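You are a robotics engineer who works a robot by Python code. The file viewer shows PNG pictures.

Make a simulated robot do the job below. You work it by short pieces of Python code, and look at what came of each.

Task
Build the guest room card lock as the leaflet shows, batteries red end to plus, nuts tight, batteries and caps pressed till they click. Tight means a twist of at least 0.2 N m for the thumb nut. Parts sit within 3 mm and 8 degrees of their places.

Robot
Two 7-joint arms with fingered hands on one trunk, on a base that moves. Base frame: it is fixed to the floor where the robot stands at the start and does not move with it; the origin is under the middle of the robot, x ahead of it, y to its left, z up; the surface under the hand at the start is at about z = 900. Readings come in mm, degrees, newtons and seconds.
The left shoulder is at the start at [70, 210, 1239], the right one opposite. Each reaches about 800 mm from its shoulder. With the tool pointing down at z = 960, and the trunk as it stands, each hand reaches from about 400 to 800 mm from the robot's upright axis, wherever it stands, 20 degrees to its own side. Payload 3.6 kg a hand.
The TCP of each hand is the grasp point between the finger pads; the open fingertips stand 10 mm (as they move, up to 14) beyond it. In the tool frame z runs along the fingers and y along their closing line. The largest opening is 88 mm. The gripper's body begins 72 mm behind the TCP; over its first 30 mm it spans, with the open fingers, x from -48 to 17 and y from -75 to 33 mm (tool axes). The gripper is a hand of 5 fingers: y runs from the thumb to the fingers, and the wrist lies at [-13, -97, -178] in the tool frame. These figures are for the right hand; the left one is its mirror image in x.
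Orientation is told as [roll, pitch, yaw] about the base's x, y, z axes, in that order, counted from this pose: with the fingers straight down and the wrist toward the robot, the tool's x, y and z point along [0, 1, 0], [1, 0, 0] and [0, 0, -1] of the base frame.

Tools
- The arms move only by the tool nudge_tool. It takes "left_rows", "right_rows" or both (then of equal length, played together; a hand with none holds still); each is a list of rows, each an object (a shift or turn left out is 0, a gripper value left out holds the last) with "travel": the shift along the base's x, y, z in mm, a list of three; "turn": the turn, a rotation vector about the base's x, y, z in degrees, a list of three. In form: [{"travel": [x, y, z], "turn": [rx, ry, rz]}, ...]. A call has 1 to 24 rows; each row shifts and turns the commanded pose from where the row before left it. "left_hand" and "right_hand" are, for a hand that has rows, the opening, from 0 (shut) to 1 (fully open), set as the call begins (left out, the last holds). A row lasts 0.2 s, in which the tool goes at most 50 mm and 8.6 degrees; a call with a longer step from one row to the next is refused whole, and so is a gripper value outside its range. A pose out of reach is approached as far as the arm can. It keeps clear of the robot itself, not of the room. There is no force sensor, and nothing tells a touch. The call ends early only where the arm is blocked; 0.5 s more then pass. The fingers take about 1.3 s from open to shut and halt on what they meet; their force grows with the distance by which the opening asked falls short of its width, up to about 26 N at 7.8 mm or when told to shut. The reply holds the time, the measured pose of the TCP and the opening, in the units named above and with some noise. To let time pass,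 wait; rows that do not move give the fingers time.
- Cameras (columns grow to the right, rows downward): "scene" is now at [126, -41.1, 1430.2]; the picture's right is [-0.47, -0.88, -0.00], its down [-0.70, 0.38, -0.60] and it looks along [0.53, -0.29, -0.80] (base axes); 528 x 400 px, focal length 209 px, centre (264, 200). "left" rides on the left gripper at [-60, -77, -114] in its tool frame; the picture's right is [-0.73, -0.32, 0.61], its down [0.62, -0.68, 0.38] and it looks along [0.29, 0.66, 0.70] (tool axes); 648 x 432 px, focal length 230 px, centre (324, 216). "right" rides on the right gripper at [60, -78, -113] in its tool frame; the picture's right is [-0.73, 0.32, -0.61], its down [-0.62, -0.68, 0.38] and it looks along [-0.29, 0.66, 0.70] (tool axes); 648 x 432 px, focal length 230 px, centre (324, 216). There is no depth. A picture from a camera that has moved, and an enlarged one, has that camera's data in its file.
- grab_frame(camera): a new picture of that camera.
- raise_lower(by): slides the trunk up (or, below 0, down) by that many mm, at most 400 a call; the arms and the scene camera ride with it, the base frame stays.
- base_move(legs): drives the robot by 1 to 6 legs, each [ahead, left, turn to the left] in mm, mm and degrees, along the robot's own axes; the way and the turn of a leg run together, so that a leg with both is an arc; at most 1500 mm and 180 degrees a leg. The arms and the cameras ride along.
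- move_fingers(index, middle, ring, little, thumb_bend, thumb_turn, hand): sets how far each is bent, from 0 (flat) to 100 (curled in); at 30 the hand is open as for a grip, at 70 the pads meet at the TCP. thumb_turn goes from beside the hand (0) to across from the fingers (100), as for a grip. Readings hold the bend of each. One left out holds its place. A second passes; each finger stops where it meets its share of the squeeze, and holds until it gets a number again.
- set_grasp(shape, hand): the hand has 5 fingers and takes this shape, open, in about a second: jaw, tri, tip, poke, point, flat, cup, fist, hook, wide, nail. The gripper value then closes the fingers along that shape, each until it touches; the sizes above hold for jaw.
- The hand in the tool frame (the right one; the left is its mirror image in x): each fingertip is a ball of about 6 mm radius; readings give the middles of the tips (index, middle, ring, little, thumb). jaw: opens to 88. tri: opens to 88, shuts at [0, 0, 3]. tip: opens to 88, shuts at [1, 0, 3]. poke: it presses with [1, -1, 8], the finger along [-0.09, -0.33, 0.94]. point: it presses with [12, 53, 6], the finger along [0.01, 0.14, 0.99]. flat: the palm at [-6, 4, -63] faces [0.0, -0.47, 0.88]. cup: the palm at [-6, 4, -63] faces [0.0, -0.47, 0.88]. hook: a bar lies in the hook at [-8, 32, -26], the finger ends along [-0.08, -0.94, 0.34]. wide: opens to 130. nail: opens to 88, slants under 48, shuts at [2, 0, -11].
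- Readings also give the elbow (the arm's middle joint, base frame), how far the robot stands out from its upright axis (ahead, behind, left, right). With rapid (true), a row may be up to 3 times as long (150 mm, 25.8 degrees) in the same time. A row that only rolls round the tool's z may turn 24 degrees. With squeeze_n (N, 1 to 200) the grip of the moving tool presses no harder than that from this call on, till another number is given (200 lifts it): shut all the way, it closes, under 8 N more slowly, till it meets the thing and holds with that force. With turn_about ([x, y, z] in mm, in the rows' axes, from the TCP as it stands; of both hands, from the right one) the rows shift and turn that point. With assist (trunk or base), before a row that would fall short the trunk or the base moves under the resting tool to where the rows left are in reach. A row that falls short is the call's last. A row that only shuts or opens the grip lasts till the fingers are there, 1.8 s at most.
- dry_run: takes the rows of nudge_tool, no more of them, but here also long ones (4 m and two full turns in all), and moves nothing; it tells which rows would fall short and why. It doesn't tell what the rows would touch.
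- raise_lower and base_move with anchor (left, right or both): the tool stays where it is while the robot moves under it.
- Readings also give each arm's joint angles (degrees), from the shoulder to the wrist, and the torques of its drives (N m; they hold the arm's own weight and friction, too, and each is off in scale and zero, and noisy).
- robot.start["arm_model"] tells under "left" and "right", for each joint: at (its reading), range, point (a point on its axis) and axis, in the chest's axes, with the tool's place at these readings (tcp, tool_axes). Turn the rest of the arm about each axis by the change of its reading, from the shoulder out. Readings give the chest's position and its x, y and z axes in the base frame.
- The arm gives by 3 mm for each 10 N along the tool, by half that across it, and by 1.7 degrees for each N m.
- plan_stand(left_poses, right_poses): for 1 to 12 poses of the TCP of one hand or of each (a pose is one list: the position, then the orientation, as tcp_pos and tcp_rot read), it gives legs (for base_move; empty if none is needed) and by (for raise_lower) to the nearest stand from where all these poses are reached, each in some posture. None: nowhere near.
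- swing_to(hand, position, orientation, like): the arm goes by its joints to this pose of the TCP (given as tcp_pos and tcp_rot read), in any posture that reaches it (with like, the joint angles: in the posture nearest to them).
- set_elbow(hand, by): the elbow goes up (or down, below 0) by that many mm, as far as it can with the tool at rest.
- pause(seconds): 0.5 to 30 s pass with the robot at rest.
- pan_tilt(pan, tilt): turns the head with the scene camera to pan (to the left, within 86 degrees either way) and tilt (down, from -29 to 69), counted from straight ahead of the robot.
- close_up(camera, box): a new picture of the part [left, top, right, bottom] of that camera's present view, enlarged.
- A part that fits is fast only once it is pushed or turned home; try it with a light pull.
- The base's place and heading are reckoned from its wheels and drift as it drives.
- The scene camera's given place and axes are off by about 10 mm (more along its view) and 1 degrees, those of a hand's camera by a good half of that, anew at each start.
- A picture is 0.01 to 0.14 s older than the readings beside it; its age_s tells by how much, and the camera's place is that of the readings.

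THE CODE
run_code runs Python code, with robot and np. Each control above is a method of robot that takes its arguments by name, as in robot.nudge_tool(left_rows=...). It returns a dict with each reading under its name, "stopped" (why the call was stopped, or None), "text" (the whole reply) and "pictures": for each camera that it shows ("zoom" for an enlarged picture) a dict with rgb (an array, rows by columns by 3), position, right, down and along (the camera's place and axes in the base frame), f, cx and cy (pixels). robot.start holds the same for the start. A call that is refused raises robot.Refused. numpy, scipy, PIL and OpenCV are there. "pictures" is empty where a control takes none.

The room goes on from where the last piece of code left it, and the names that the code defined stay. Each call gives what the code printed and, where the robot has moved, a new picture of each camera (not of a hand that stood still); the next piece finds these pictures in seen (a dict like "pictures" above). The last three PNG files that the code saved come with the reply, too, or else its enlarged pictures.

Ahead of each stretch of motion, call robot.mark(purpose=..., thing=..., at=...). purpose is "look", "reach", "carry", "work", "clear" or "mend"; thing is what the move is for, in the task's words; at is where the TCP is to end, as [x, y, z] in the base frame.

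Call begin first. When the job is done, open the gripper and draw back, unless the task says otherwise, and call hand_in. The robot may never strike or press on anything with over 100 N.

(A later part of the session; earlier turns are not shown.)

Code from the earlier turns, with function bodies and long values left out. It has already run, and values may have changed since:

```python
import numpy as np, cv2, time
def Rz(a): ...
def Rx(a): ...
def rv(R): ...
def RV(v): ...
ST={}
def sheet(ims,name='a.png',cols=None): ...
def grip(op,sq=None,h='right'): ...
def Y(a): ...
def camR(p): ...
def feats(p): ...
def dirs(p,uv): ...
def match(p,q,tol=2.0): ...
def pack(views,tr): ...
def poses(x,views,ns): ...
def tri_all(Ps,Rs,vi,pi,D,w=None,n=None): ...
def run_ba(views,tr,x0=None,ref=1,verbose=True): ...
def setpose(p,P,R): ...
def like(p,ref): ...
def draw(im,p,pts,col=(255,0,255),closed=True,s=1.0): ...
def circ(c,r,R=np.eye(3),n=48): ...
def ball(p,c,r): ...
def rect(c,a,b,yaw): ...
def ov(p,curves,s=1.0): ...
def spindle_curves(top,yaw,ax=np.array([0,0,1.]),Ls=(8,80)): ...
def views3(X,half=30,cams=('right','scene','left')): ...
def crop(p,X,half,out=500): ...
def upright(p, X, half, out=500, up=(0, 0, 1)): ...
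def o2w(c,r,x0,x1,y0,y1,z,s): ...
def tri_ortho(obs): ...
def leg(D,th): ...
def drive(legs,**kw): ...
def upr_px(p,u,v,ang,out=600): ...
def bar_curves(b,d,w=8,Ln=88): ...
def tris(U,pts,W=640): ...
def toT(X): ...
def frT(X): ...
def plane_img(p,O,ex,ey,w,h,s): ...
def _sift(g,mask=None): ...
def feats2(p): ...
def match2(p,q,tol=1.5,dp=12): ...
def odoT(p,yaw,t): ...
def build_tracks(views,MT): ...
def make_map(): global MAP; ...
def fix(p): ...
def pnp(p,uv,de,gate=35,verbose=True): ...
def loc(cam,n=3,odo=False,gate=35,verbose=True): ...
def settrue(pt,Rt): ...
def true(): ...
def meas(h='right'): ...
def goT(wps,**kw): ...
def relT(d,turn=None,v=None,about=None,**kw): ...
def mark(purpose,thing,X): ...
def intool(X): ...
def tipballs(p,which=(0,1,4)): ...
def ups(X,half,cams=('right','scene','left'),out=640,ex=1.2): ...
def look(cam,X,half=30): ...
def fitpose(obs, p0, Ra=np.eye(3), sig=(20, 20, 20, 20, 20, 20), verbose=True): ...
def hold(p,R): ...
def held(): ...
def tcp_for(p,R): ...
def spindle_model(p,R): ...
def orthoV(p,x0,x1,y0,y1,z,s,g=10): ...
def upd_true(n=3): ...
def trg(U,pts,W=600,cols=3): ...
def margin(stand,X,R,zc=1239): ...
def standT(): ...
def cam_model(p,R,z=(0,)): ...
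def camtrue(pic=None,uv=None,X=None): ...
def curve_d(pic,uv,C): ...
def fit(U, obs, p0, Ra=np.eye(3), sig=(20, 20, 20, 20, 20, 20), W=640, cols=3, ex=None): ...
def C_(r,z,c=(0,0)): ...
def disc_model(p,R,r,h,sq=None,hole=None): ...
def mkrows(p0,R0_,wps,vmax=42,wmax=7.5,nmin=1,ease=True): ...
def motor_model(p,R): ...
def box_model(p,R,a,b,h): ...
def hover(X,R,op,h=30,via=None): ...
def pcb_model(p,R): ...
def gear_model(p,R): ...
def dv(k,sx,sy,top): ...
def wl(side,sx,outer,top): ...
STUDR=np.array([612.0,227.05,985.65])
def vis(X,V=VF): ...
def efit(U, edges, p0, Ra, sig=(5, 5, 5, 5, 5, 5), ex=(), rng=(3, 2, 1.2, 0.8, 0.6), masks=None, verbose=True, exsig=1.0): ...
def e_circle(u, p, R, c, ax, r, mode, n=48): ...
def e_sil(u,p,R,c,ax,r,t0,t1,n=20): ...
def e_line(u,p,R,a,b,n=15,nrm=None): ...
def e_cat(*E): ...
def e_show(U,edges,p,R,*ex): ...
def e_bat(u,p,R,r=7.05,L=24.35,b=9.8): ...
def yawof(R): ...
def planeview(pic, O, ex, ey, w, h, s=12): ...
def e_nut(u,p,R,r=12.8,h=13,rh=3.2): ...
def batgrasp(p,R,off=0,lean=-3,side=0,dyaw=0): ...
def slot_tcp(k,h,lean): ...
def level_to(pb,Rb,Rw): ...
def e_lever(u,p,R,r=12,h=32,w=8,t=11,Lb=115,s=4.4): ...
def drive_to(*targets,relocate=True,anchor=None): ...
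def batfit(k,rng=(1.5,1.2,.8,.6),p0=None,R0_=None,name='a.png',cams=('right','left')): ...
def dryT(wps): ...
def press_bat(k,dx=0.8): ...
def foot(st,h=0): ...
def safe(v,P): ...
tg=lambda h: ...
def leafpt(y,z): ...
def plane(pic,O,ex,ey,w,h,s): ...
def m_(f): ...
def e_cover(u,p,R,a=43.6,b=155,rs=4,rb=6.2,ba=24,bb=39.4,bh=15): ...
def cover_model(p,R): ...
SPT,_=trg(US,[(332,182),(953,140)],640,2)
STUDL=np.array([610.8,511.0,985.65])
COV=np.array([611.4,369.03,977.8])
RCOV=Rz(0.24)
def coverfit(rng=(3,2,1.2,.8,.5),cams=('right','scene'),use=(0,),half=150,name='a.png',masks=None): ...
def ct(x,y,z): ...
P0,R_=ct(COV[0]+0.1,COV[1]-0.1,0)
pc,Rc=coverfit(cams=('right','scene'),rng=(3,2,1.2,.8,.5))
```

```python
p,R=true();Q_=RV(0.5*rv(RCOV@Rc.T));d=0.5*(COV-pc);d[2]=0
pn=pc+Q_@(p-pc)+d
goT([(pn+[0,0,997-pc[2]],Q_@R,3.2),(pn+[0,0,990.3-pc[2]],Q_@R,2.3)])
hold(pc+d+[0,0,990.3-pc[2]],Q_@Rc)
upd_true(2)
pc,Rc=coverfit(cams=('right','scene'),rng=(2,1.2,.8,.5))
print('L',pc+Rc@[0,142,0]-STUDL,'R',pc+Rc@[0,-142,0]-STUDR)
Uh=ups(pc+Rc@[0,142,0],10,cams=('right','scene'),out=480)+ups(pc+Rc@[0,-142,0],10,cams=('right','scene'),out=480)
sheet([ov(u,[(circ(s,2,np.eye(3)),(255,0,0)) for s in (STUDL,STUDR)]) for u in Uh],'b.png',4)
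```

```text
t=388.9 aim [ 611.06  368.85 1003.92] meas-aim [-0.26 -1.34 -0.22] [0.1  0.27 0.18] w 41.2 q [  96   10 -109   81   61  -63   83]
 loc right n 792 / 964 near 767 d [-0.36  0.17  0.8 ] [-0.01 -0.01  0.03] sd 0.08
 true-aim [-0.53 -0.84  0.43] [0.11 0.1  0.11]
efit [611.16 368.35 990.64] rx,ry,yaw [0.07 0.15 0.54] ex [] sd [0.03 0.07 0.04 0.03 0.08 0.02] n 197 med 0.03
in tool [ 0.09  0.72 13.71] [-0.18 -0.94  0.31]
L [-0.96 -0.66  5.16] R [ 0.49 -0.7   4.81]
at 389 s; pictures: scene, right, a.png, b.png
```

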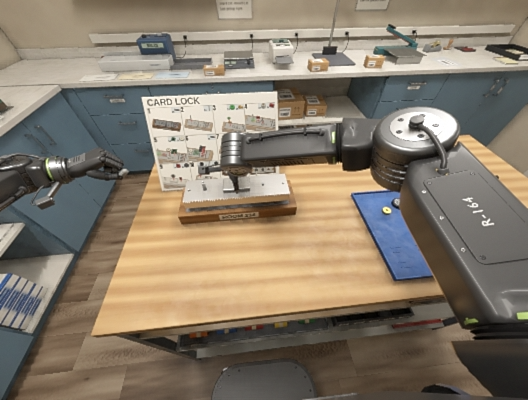

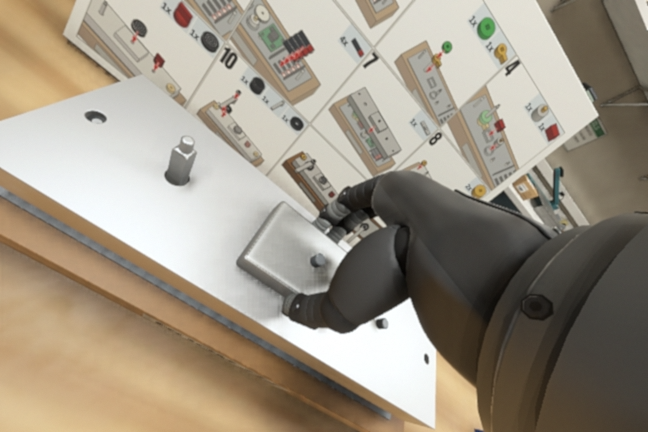

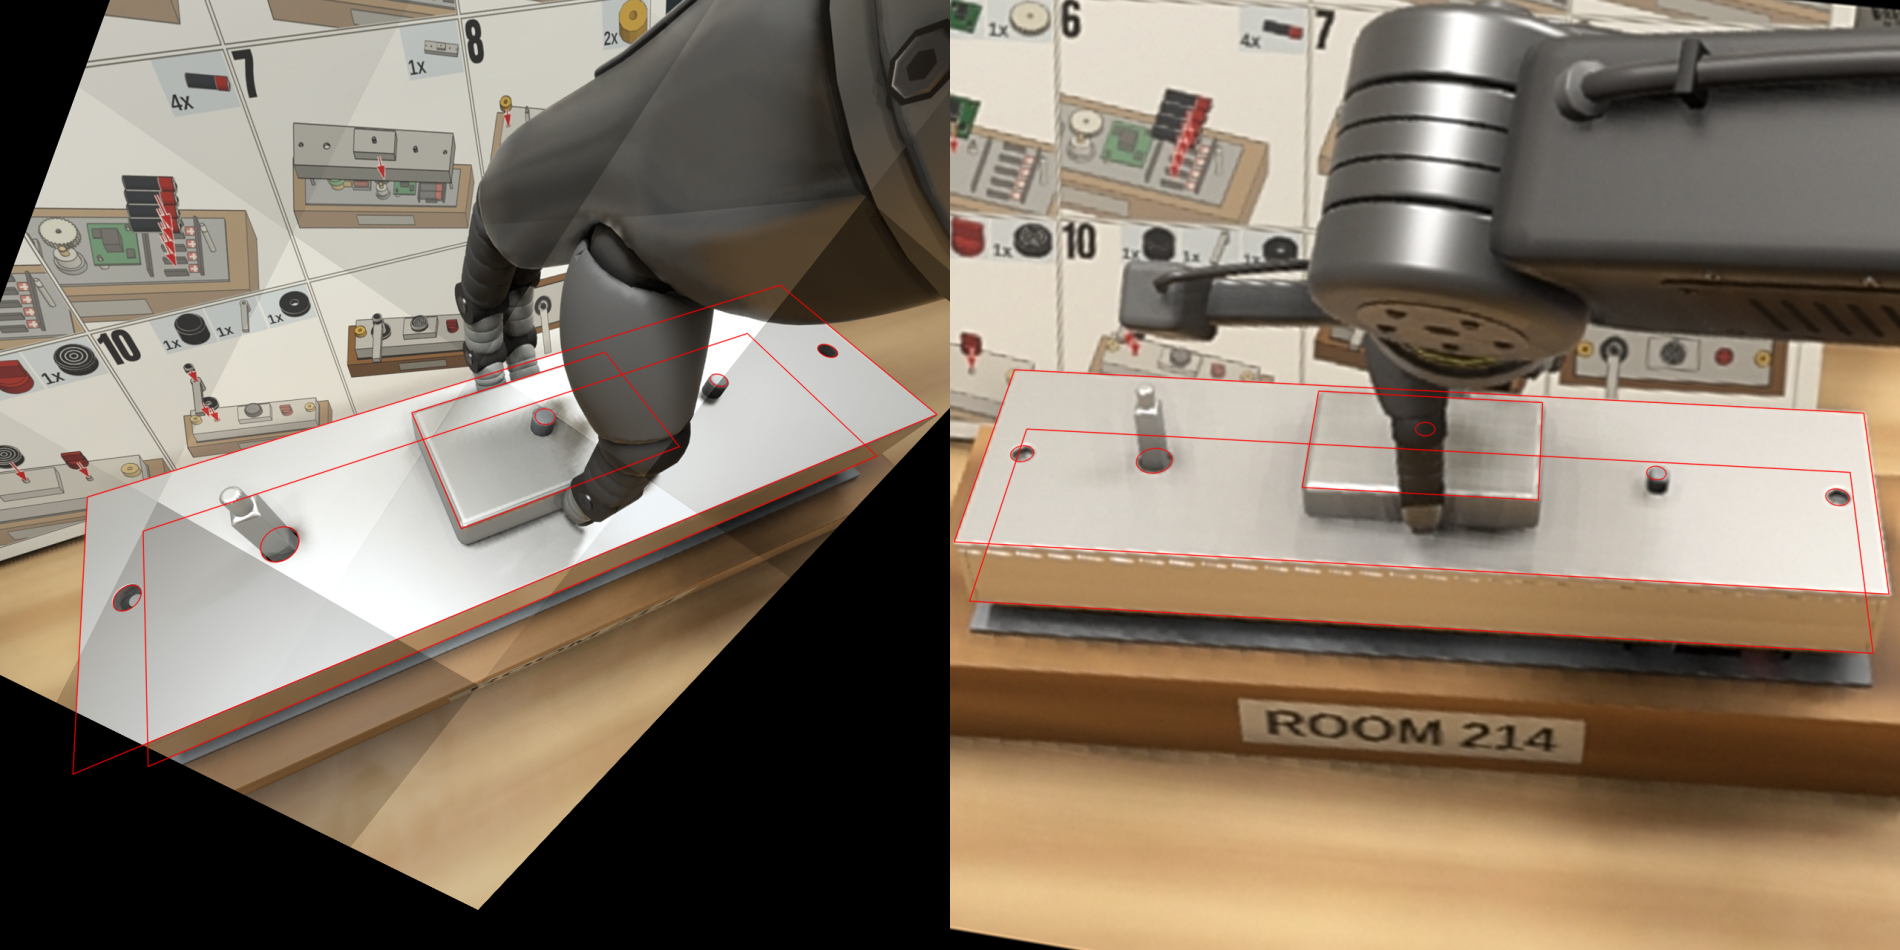

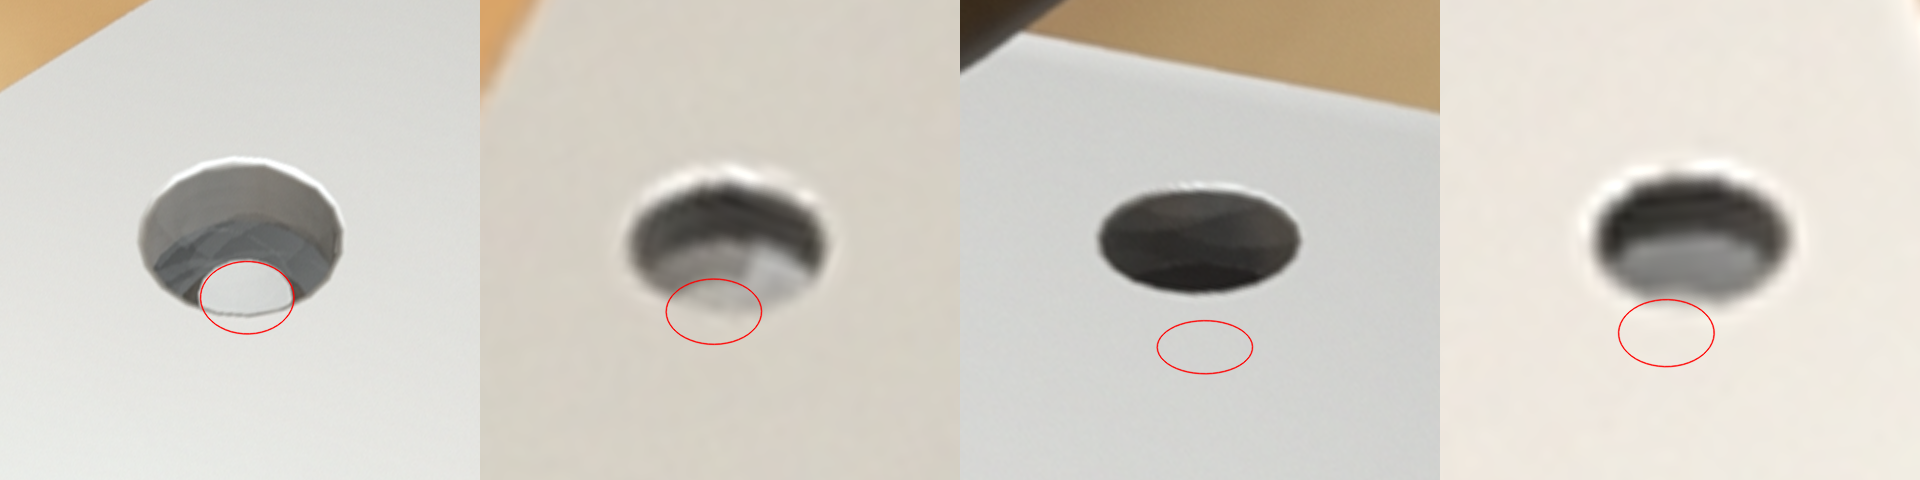

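```python
p,R=true();Q_=RV(0.8*rv(RCOV@Rc.T));d=0.8*(COV-pc);d[2]=0
pn=pc+Q_@(p-pc)+d
goT([(pn+[0,0,988.5-pc[2]],Q_@R,1.1),(pn+[0,0,977.6-pc[2]],Q_@R,1.6)])
hold(pc+d+[0,0,977.6-pc[2]],Q_@Rc)
upd_true(2)
pc,Rc=coverfit(cams=('right','scene','left'),rng=(3,2,1.2,.8,.5))
print('L',pc+Rc@[0,142,0]-STUDL,'R',pc+Rc@[0,-142,0]-STUDR)
Uh=ups(pc+Rc@[0,142,0],14,cams=('right','left'),out=480)+ups(pc+Rc@[0,-142,0],14,cams=('right','scene'),out=480)
sheet([ov(u,[(circ(s,2,np.eye(3)),(255,0,0)) for s in (STUDL,STUDR)]) for u in Uh],'b.png',4)
```

```text
t=391.1 aim [610.69 368.57 991.31] meas-aim [-0.25 -0.34  7.29] [ 0.15 -0.3   0.1 ] w 41.4 q [  95    9 -109   80   60  -63   83]
 loc right n 775 / 950 near 745 d [-0.4  -0.29  1.67] [ 0.06 -0.06 -0.04] sd 0.07
 true-aim [0.19 0.03 8.4 ] [ 0.16 -0.24  0.14]
efit [611.05 367.31 989.73] rx,ry,yaw [ 0.09 -0.28  1.57] ex [] sd [0.03 0.07 0.04 0.03 0.08 0.02] n 190 med 0.03
in tool [-1.48  0.15  9.94] [-0.24 -1.01 -0.83]
L [-3.65 -1.74  4.3 ] R [ 2.95 -1.68  3.87]
at 391 s; pictures: scene, right, a.png, b.png
```

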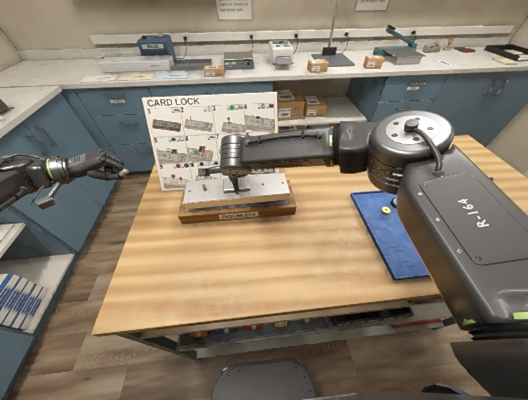

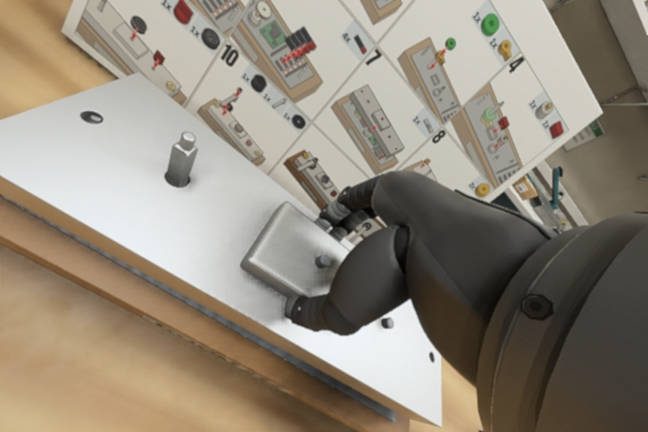

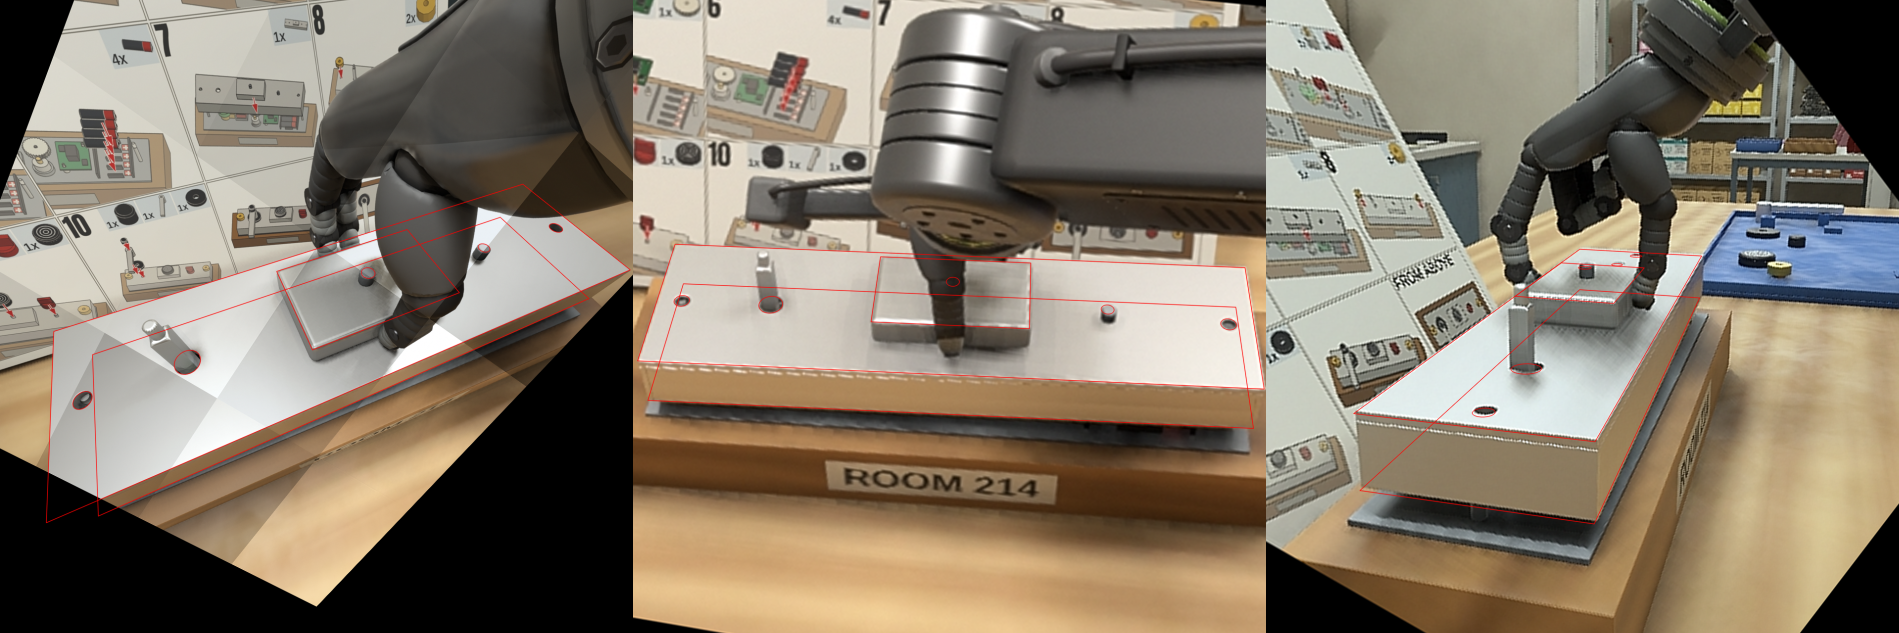

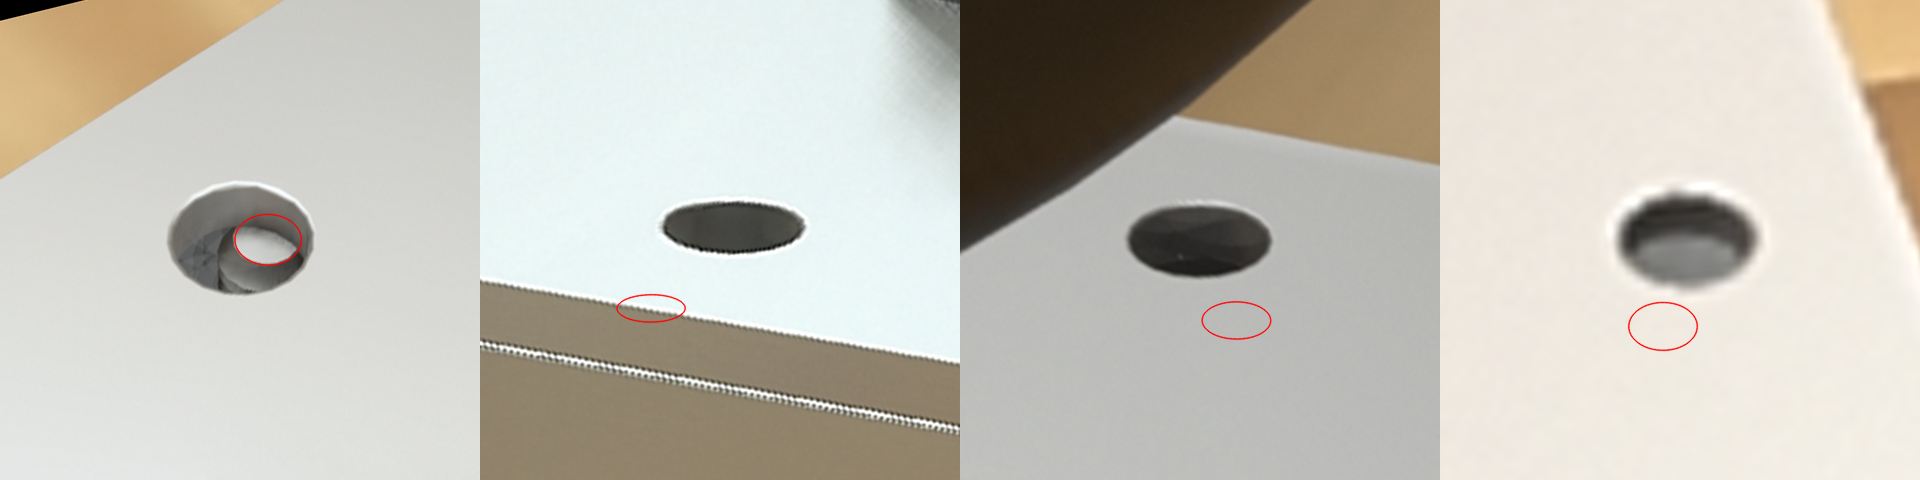

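```python
mark('mend','cover',COV+[0,0,11])
relT([0,0.3,12.5],v=2.5)
upd_true(2)
hold(pc+[0,0.5,1.5],Rc@Rz(-.4))
pc,Rc=coverfit(cams=('right','scene','left'),rng=(3,2,1.2,.8,.5))
print('L',pc+Rc@[0,142,0]-STUDL,'R',pc+Rc@[0,-142,0]-STUDR,ST['right_fingertips'])
loc('left',2,verbose=False);loc('scene',2,verbose=False)
US=ups([611,464.3,1008],24,out=640);sheet([ov(u,[(c,(255,0,0)) for c in spindle_model(np.array([611,464.1,928.6]),Rz(.2))]) for u in US],'b.png',3)
```

```text
t=392.5 aim [ 610.88  368.9  1012.21] meas-aim [ -0.34   0.85 -11.41] [-0.11  0.43  0.17] w 41.6 q [  96    9 -108   81   60  -63   83]
 loc right n 770 / 944 near 742 d [ 0.16 -0.28  0.18] [ 0.02 -0.01  0.15] sd 0.08
 true-aim [  0.12   0.89 -11.19] [-0.14  0.4   0.17]
efit [610.58 369.47 991.9 ] rx,ry,yaw [ 0.01  1.26 -0.31] ex [] sd [0.04 0.08 0.07 0.04 0.09 0.02] n 164 med 0.05
in tool [-0.47 -0.37  9.11] [ 0.88 -0.95  1.24]
L [0.55 0.46 6.27] R [-2.2   0.42  6.22] [[7.4, 28.9, 2.8], [-7.3, 28.6, 2.3], [-20.9, -3.0, -54.1], [-30.9, -3.5, -60.0], [1.1, -28.5, 2.3]]
at 392 s; pictures: scene, a.png, b.png
```

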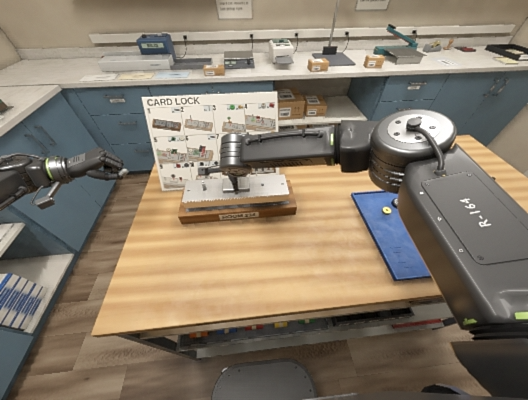

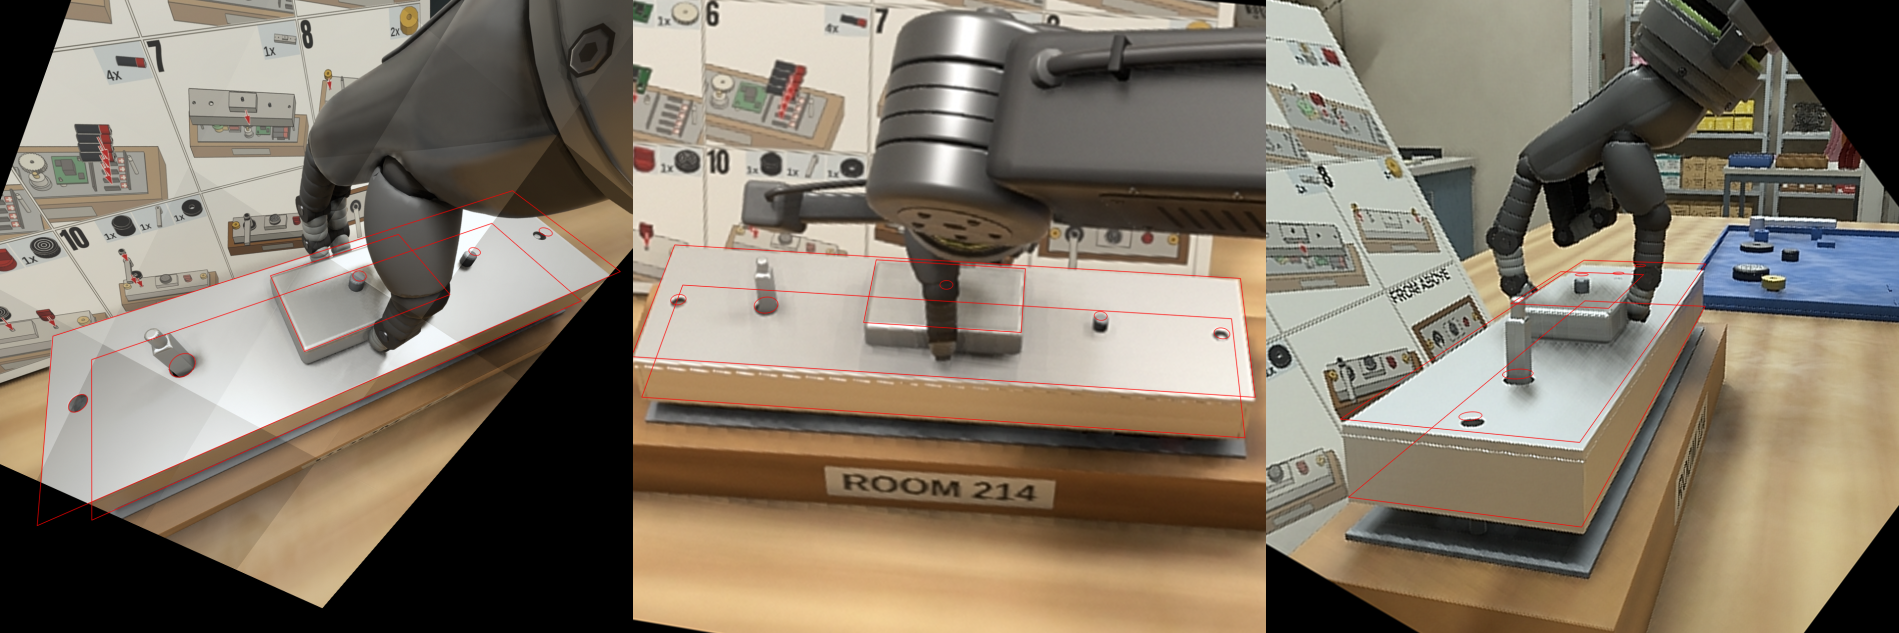

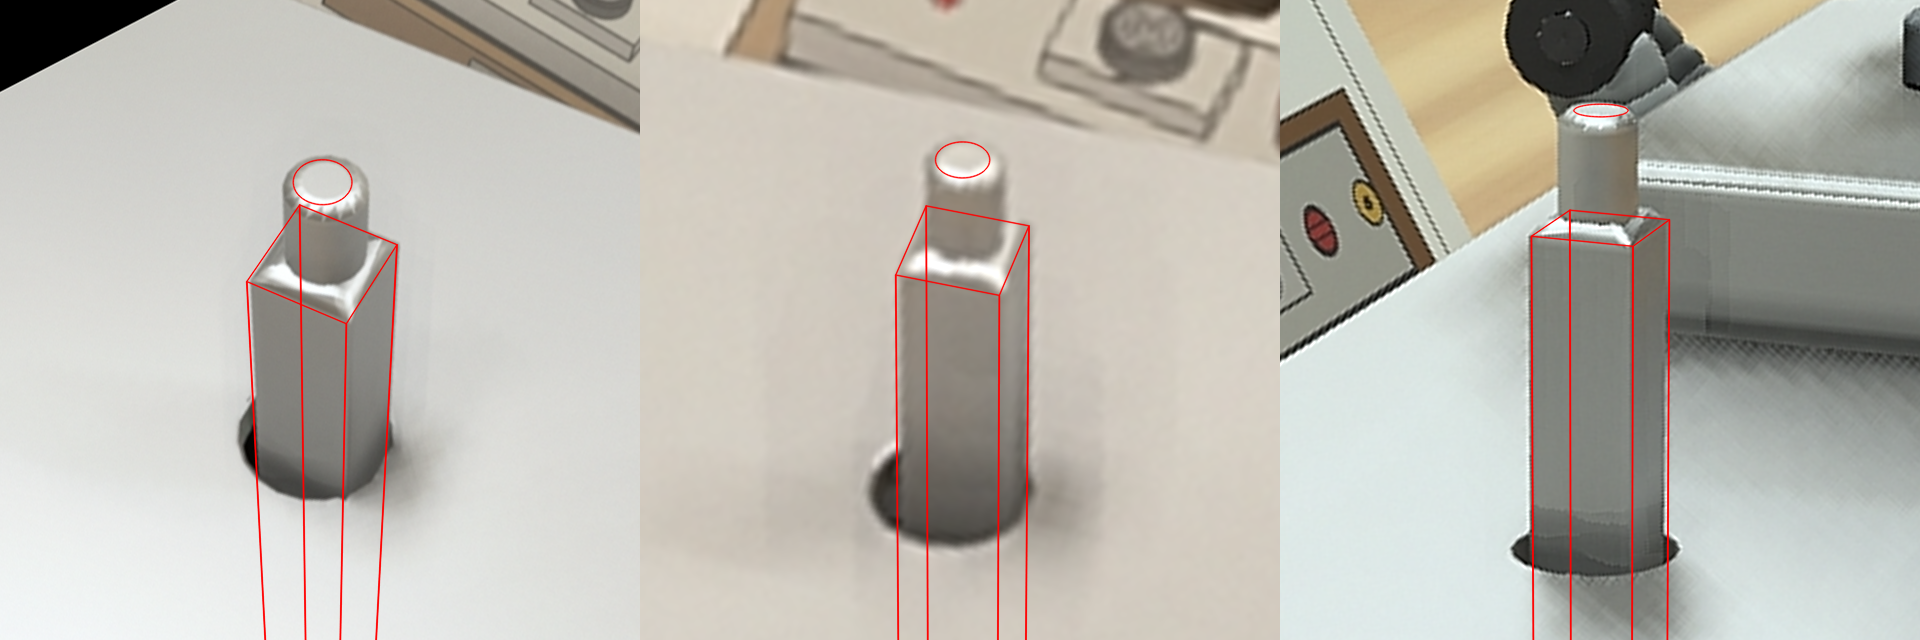

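```python
hold(np.array([611,369.5,988.8]),Rz(0))
pc,Rc=coverfit(cams=('right','scene','left'),use=(0,1,2),rng=(3,2,1.2,.8,.5))
print('L',pc+Rc@[0,142,0]-STUDL,'R',pc+Rc@[0,-142,0]-STUDR)
Uh=ups(pc+Rc@[0,142,0],12,cams=('right','scene'),out=480)+ups(pc+Rc@[0,-142,0],12,cams=('right','scene'),out=480)
sheet([ov(u,[(circ(s,2,np.eye(3)),(255,0,0)) for s in (STUDL,STUDR)]+[(c,(0,255,0)) for c in cover_model(pc,Rc)[3:5]]) for u in Uh],'b.png',4)
```

```text
efit [611.32 370.02 989.2 ] rx,ry,yaw [0.46 0.08 0.04] ex [] sd [0.02 0.02 0.02 0.01 0.03 0.01] n 611 med 0.09
in tool [ 0.03  0.39 11.81] [-0.3  -0.51  0.87]
L [0.41 1.02 4.68] R [-0.58  0.98  2.42]
at 392 s; pictures: a.png, b.png
```

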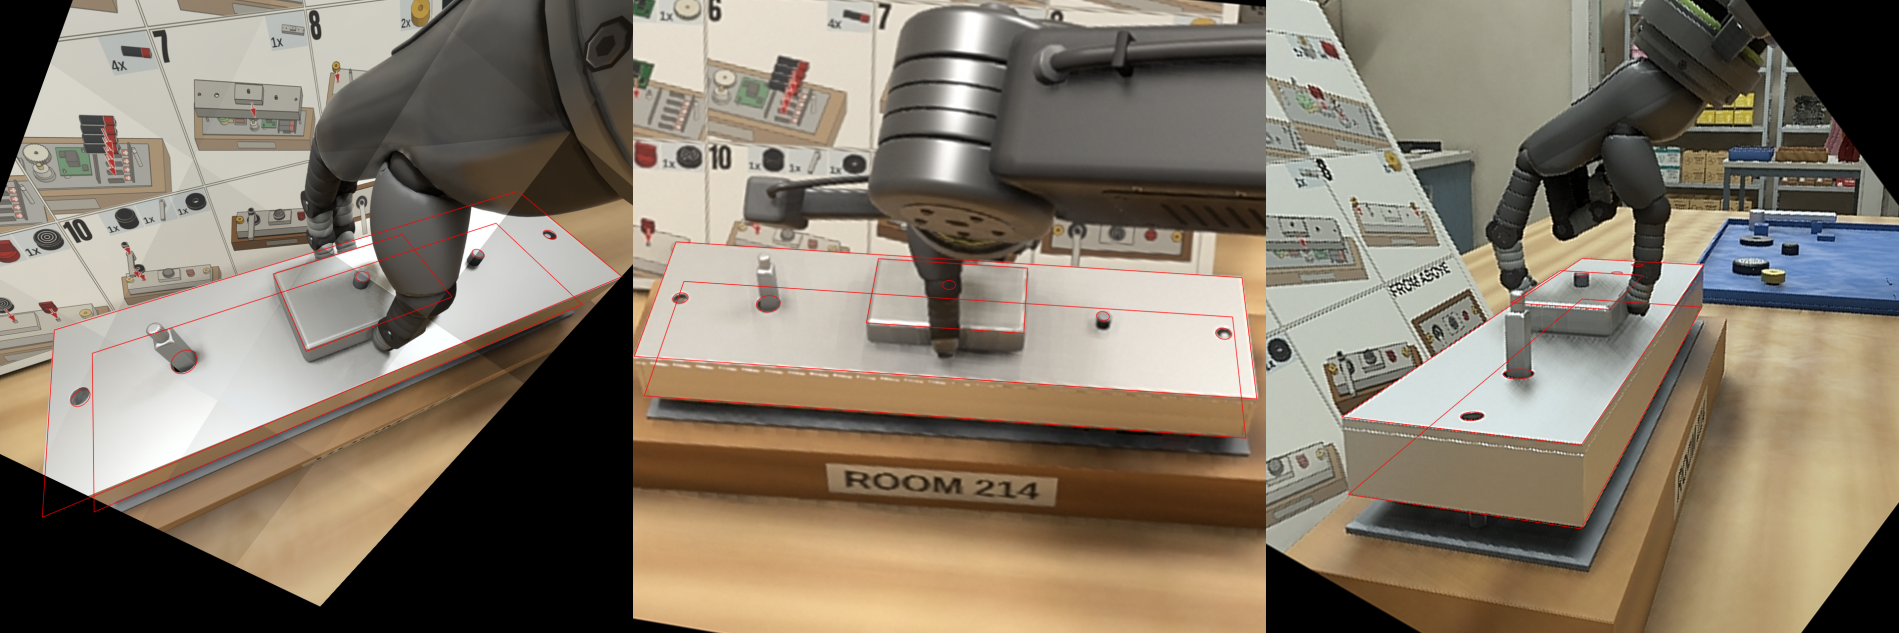

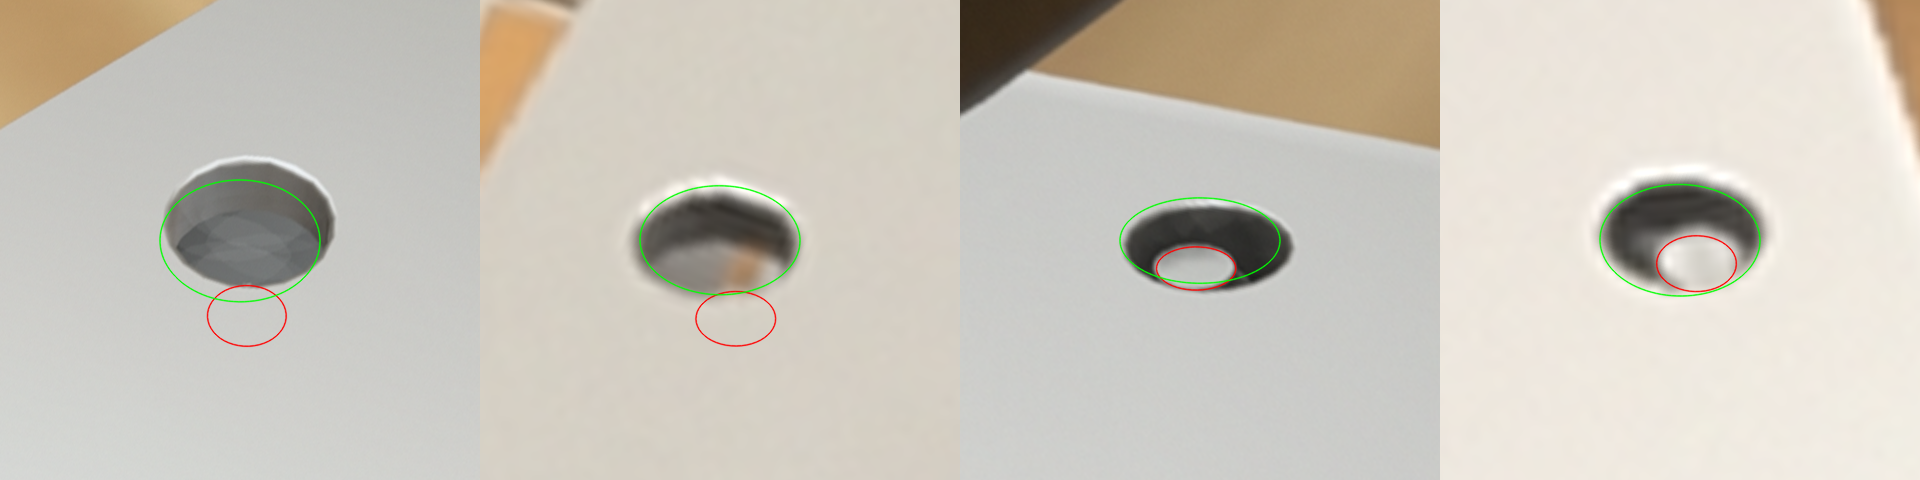

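```python
p1,R1=efit(UCV[:1],e_cover,pc,Rc,sig=(3,3,3,3,3,3),rng=(2,1.2,.8,.5));print('L',p1+R1@[0,142,0]-STUDL,'R',p1+R1@[0,-142,0]-STUDR)
p,R=true();Q_=RV([-0.2,0,0.15]);d=np.array([0,-1.0,0.3])
goT([(p1+Q_@(p-p1)+d,Q_@R,0.55)])
upd_true(2);loc('left',2,verbose=False);loc('scene',2,verbose=False)
hold(p1+d,Q_@R1)
pc,Rc=coverfit(cams=('right','scene','left'),use=(0,),rng=(2,1.2,.8,.5))
print('L',pc+Rc@[0,142,0]-STUDL,'R',pc+Rc@[0,-142,0]-STUDR)
def holes(pc,Rc):
    Uh=ups(pc+Rc@[0,142,0],12,cams=('right','scene'),out=480)+ups(pc+Rc@[0,-142,0],12,cams=('right','scene'),out=480)
    sheet([ov(u,[(circ(s,2,np.eye(3)),(255,0,0)) for s in (STUDL,STUDR)]+[(c,(0,255,0)) for c in cover_model(pc,Rc)[3:5]]) for u in Uh],'b.png',4)
holes(pc,Rc)
```

```text
efit [611.34 369.86 989.5 ] rx,ry,yaw [ 0.74  0.43 -0.13] ex [] sd [0.03 0.07 0.04 0.03 0.08 0.02] n 195 med 0.03
L [0.88 0.84 5.68] R [-1.01  0.82  2.02]
t=392.9 aim [ 611.    368.83 1001.31] meas-aim [-1.81  0.24 -0.21] [ 0.13 -0.07 -0.15] w 41.4 q [  96    9 -108   81   60  -63   83]
 loc right n 799 / 963 near 770 d [0.12 0.   0.86] [ 0.01 -0.03  0.02] sd 0.08
 true-aim [-0.29  0.52  1.03] [ 0.23 -0.06 -0.17]
efit [611.07 369.6  990.76] rx,ry,yaw [ 1.25  0.36 -0.01] ex [] sd [0.03 0.07 0.04 0.03 0.08 0.02] n 195 med 0.02
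in tool [ 0.04  0.43 11.59] [0.05 0.25 0.92]
L [0.32 0.56 8.2 ] R [-0.98  0.59  2.02]
at 393 s; pictures: scene, a.png, b.png
```

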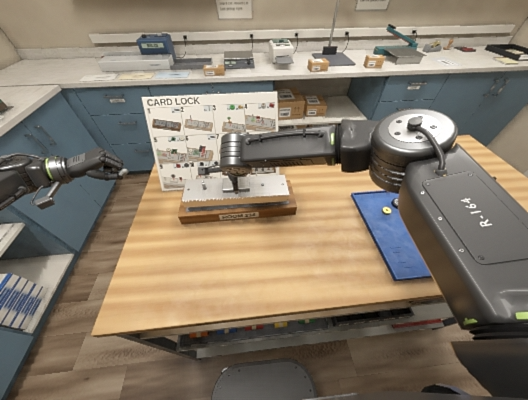

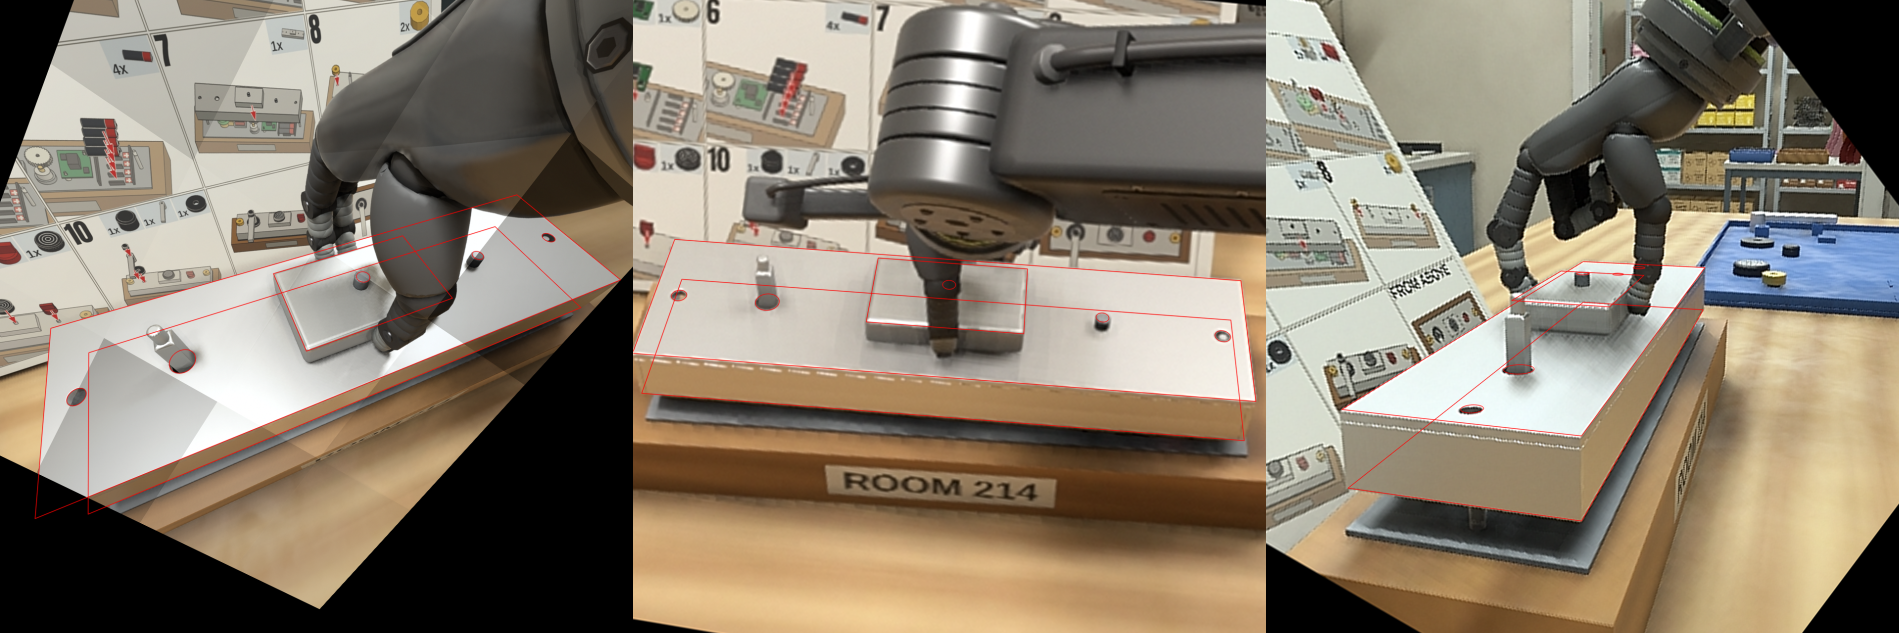

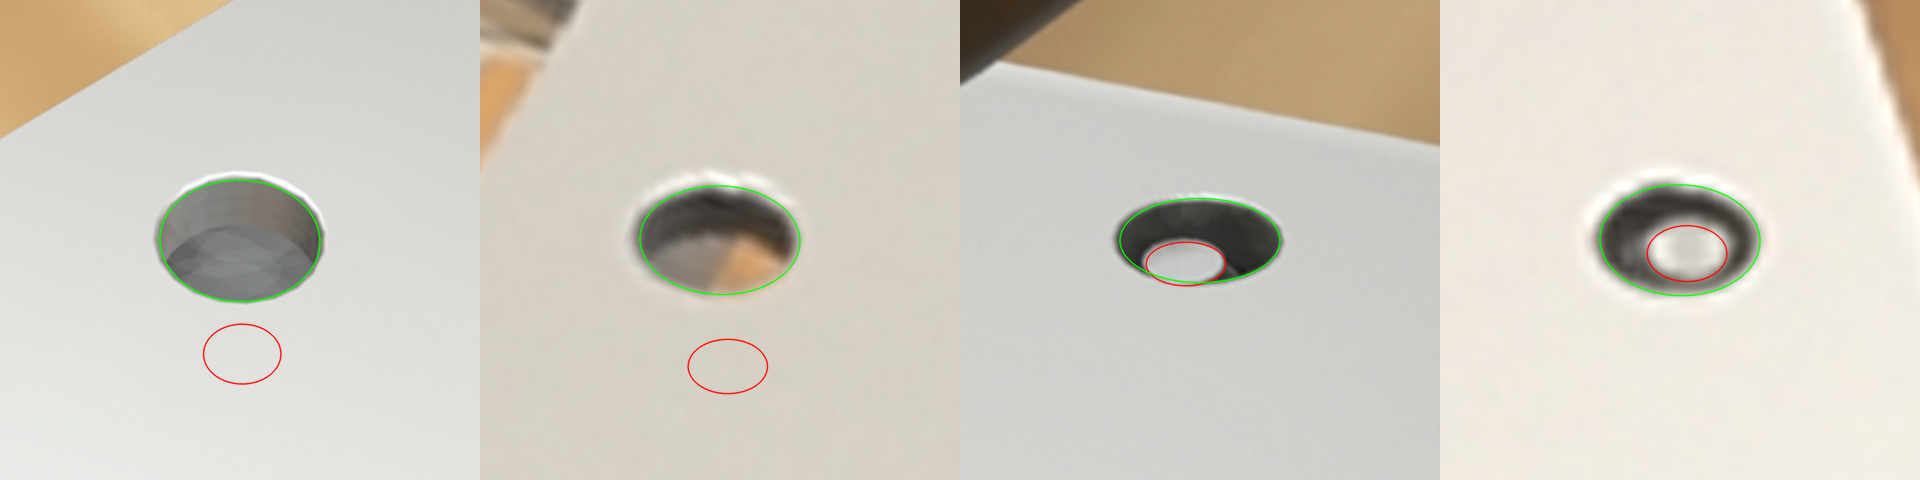

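```python
p,R=true();Q_=RV([-0.3,0,0.22]);d=np.array([0.35,-0.45,0])
pn=pc+Q_@(p-pc)+d
goT([(pn+[0,0,-0.5],Q_@R,0.5),(pn+[0,0,-5.5],Q_@R,1.25)])
upd_true(2);loc('left',2,verbose=False);loc('scene',2,verbose=False)
hold(pc+d+[0,0,-4.5],Rz(.2)@Rx(.4))
pc,Rc=coverfit(cams=('right','scene','left'),use=(0,1,2),rng=(4,3,2,1.2,.8,.5))
print('L',pc+Rc@[0,142,0]-STUDL,'R',pc+Rc@[0,-142,0]-STUDR);holes(pc,Rc)
```

```text
t=394.7 aim [611.06 368.96 996.85] meas-aim [ 0.56 -3.49  0.35] [-0.2  -0.31 -0.3 ] w 41.6 q [  95    9 -109   81   59  -63   83]
 loc right n 754 / 934 near 729 d [-0.93 -0.01  1.28] [-0.04 -0.02  0.02] sd 0.08
 true-aim [ 0.2  -1.47  0.61] [-0.3  -0.36 -0.21]
efit [611.75 368.03 985.69] rx,ry,yaw [ 1.35 -0.15 -0.18] ex [] sd [0.02 0.02 0.02 0.01 0.03 0.01] n 623 med 0.05
in tool [ 0.45  0.49 11.77] [-0.12  0.96  1.09]
L [ 1.38 -1.04  3.39] R [-0.67 -0.95 -3.31]
at 395 s; pictures: scene, right, a.png, b.png
```

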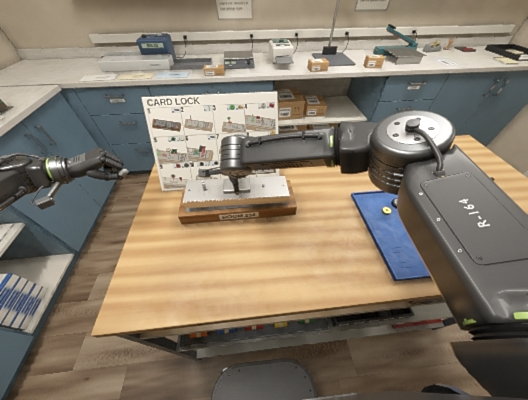

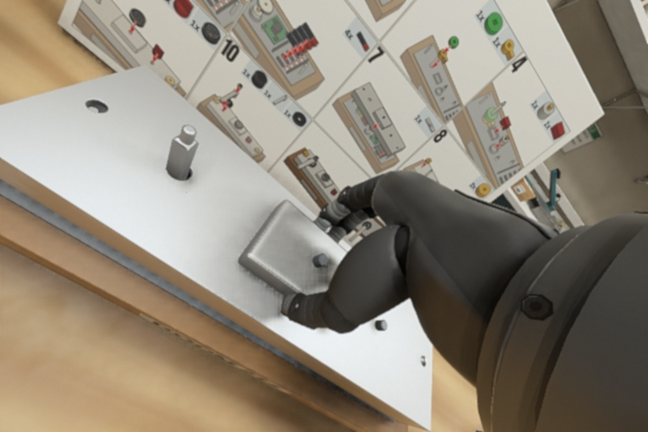

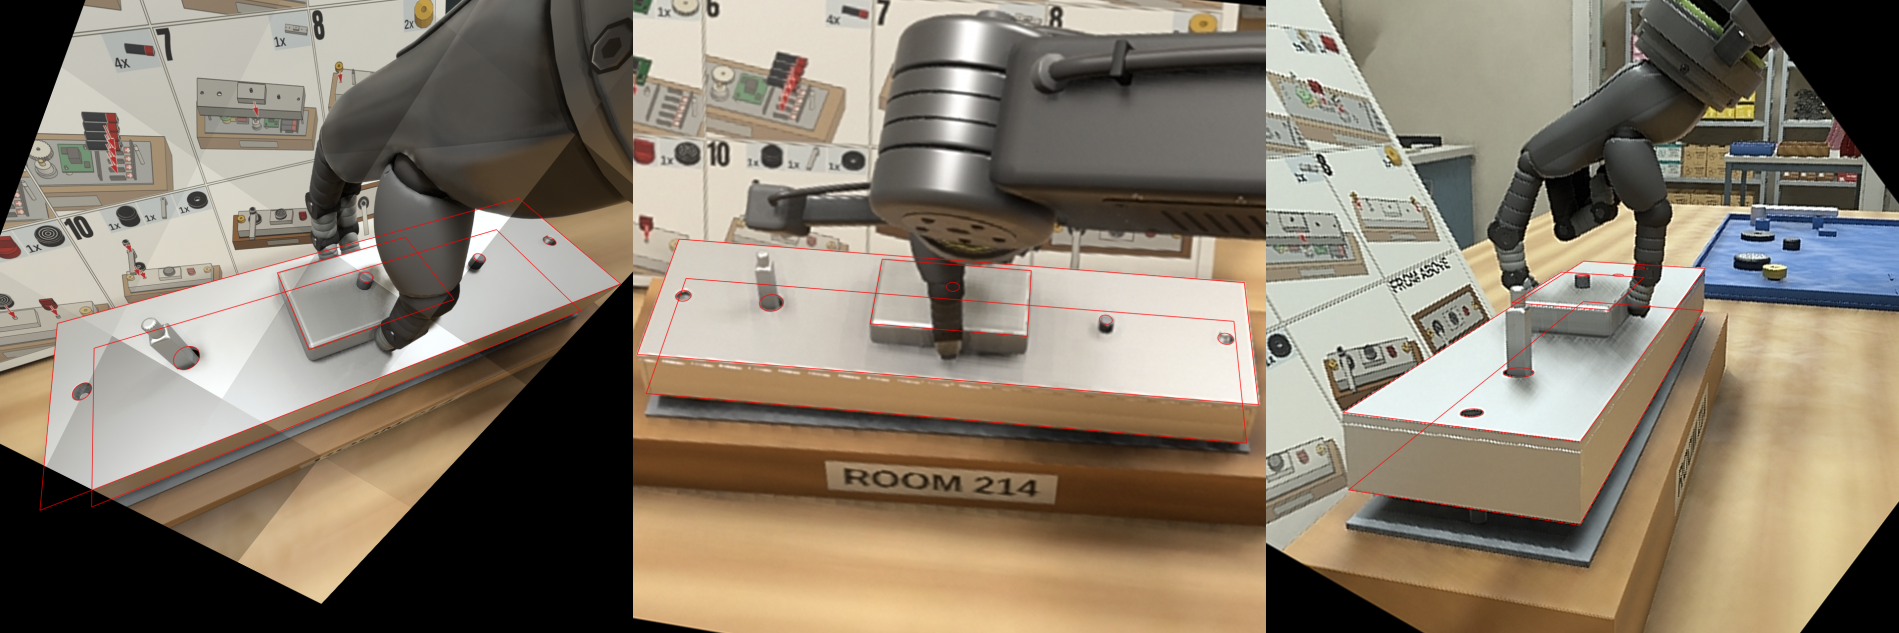

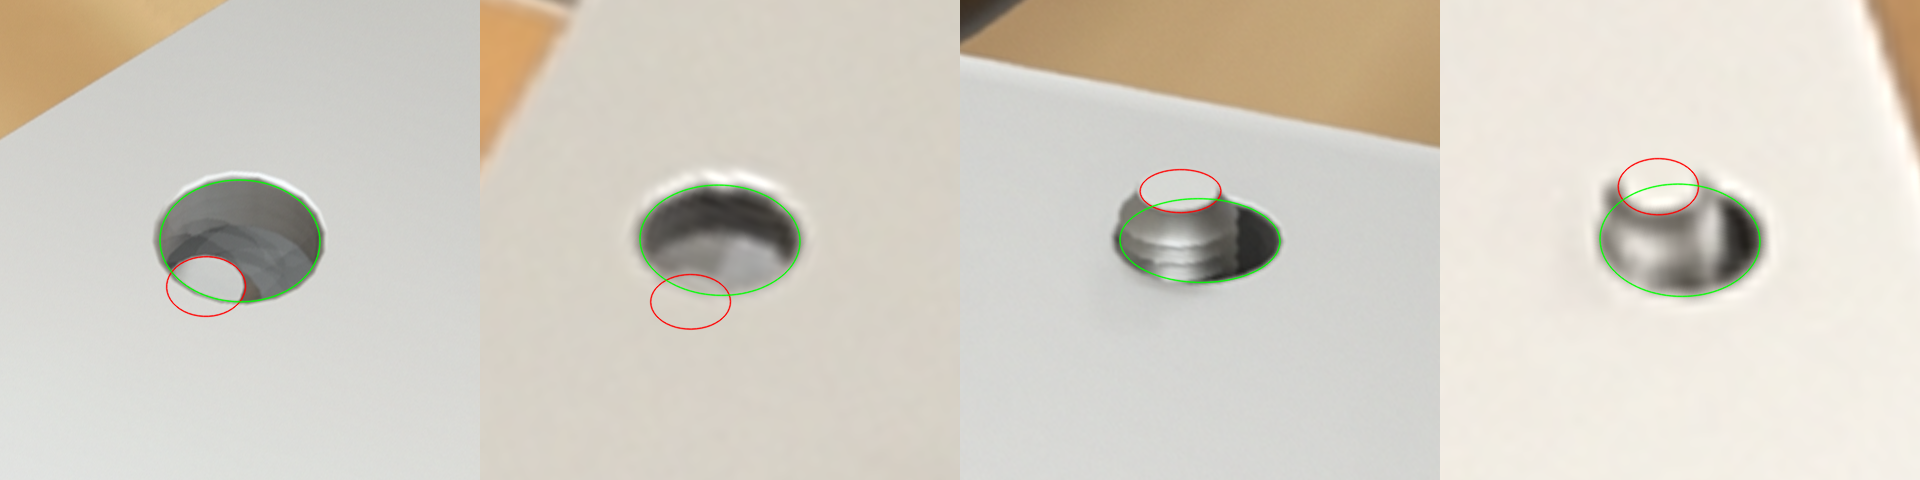

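```python
p,R=true();Q_=RV([-0.4,0,0.6]);d=np.array([-0.35,1.0,0])
pn=pc+Q_@(p-pc)+d
goT([(pn+[0,0,0],Q_@R,0.4),(pn+[0,0,-3],Q_@R,1.0)])
upd_true(2);loc('left',2,verbose=False);loc('scene',2,verbose=False)
hold(pc+d+[0,0,-3],Rz(.2)@Rx(.9))
pc,Rc=coverfit(cams=('right','scene','left'),use=(0,1,2),rng=(4,3,2,1.2,.8,.5))
print('L',pc+Rc@[0,142,0]-STUDL,'R',pc+Rc@[0,-142,0]-STUDR);holes(pc,Rc)
```

```text
t=396.3 aim [610.92 368.57 994.46] meas-aim [-2.1  -0.27 -1.56] [-0.2   0.34 -0.19] w 41.6 q [  95    8 -109   80   60  -63   83]
 loc right n 734 / 907 near 721 d [0.7 0.3 0.8] [ 0.   -0.02  0.03] sd 0.09
 true-aim [-0.48  0.95 -0.77] [-0.25  0.25 -0.2 ]
efit [610.9  369.49 982.  ] rx,ry,yaw [0.54 0.05 0.54] ex [] sd [0.02 0.02 0.02 0.01 0.03 0.01] n 642 med 0.05
in tool [ 0.    0.51 11.68] [-0.17  0.79  0.77]
L [-1.29  0.33 -2.33] R [ 0.3   0.59 -4.98]
at 396 s; pictures: scene, right, a.png, b.png
```

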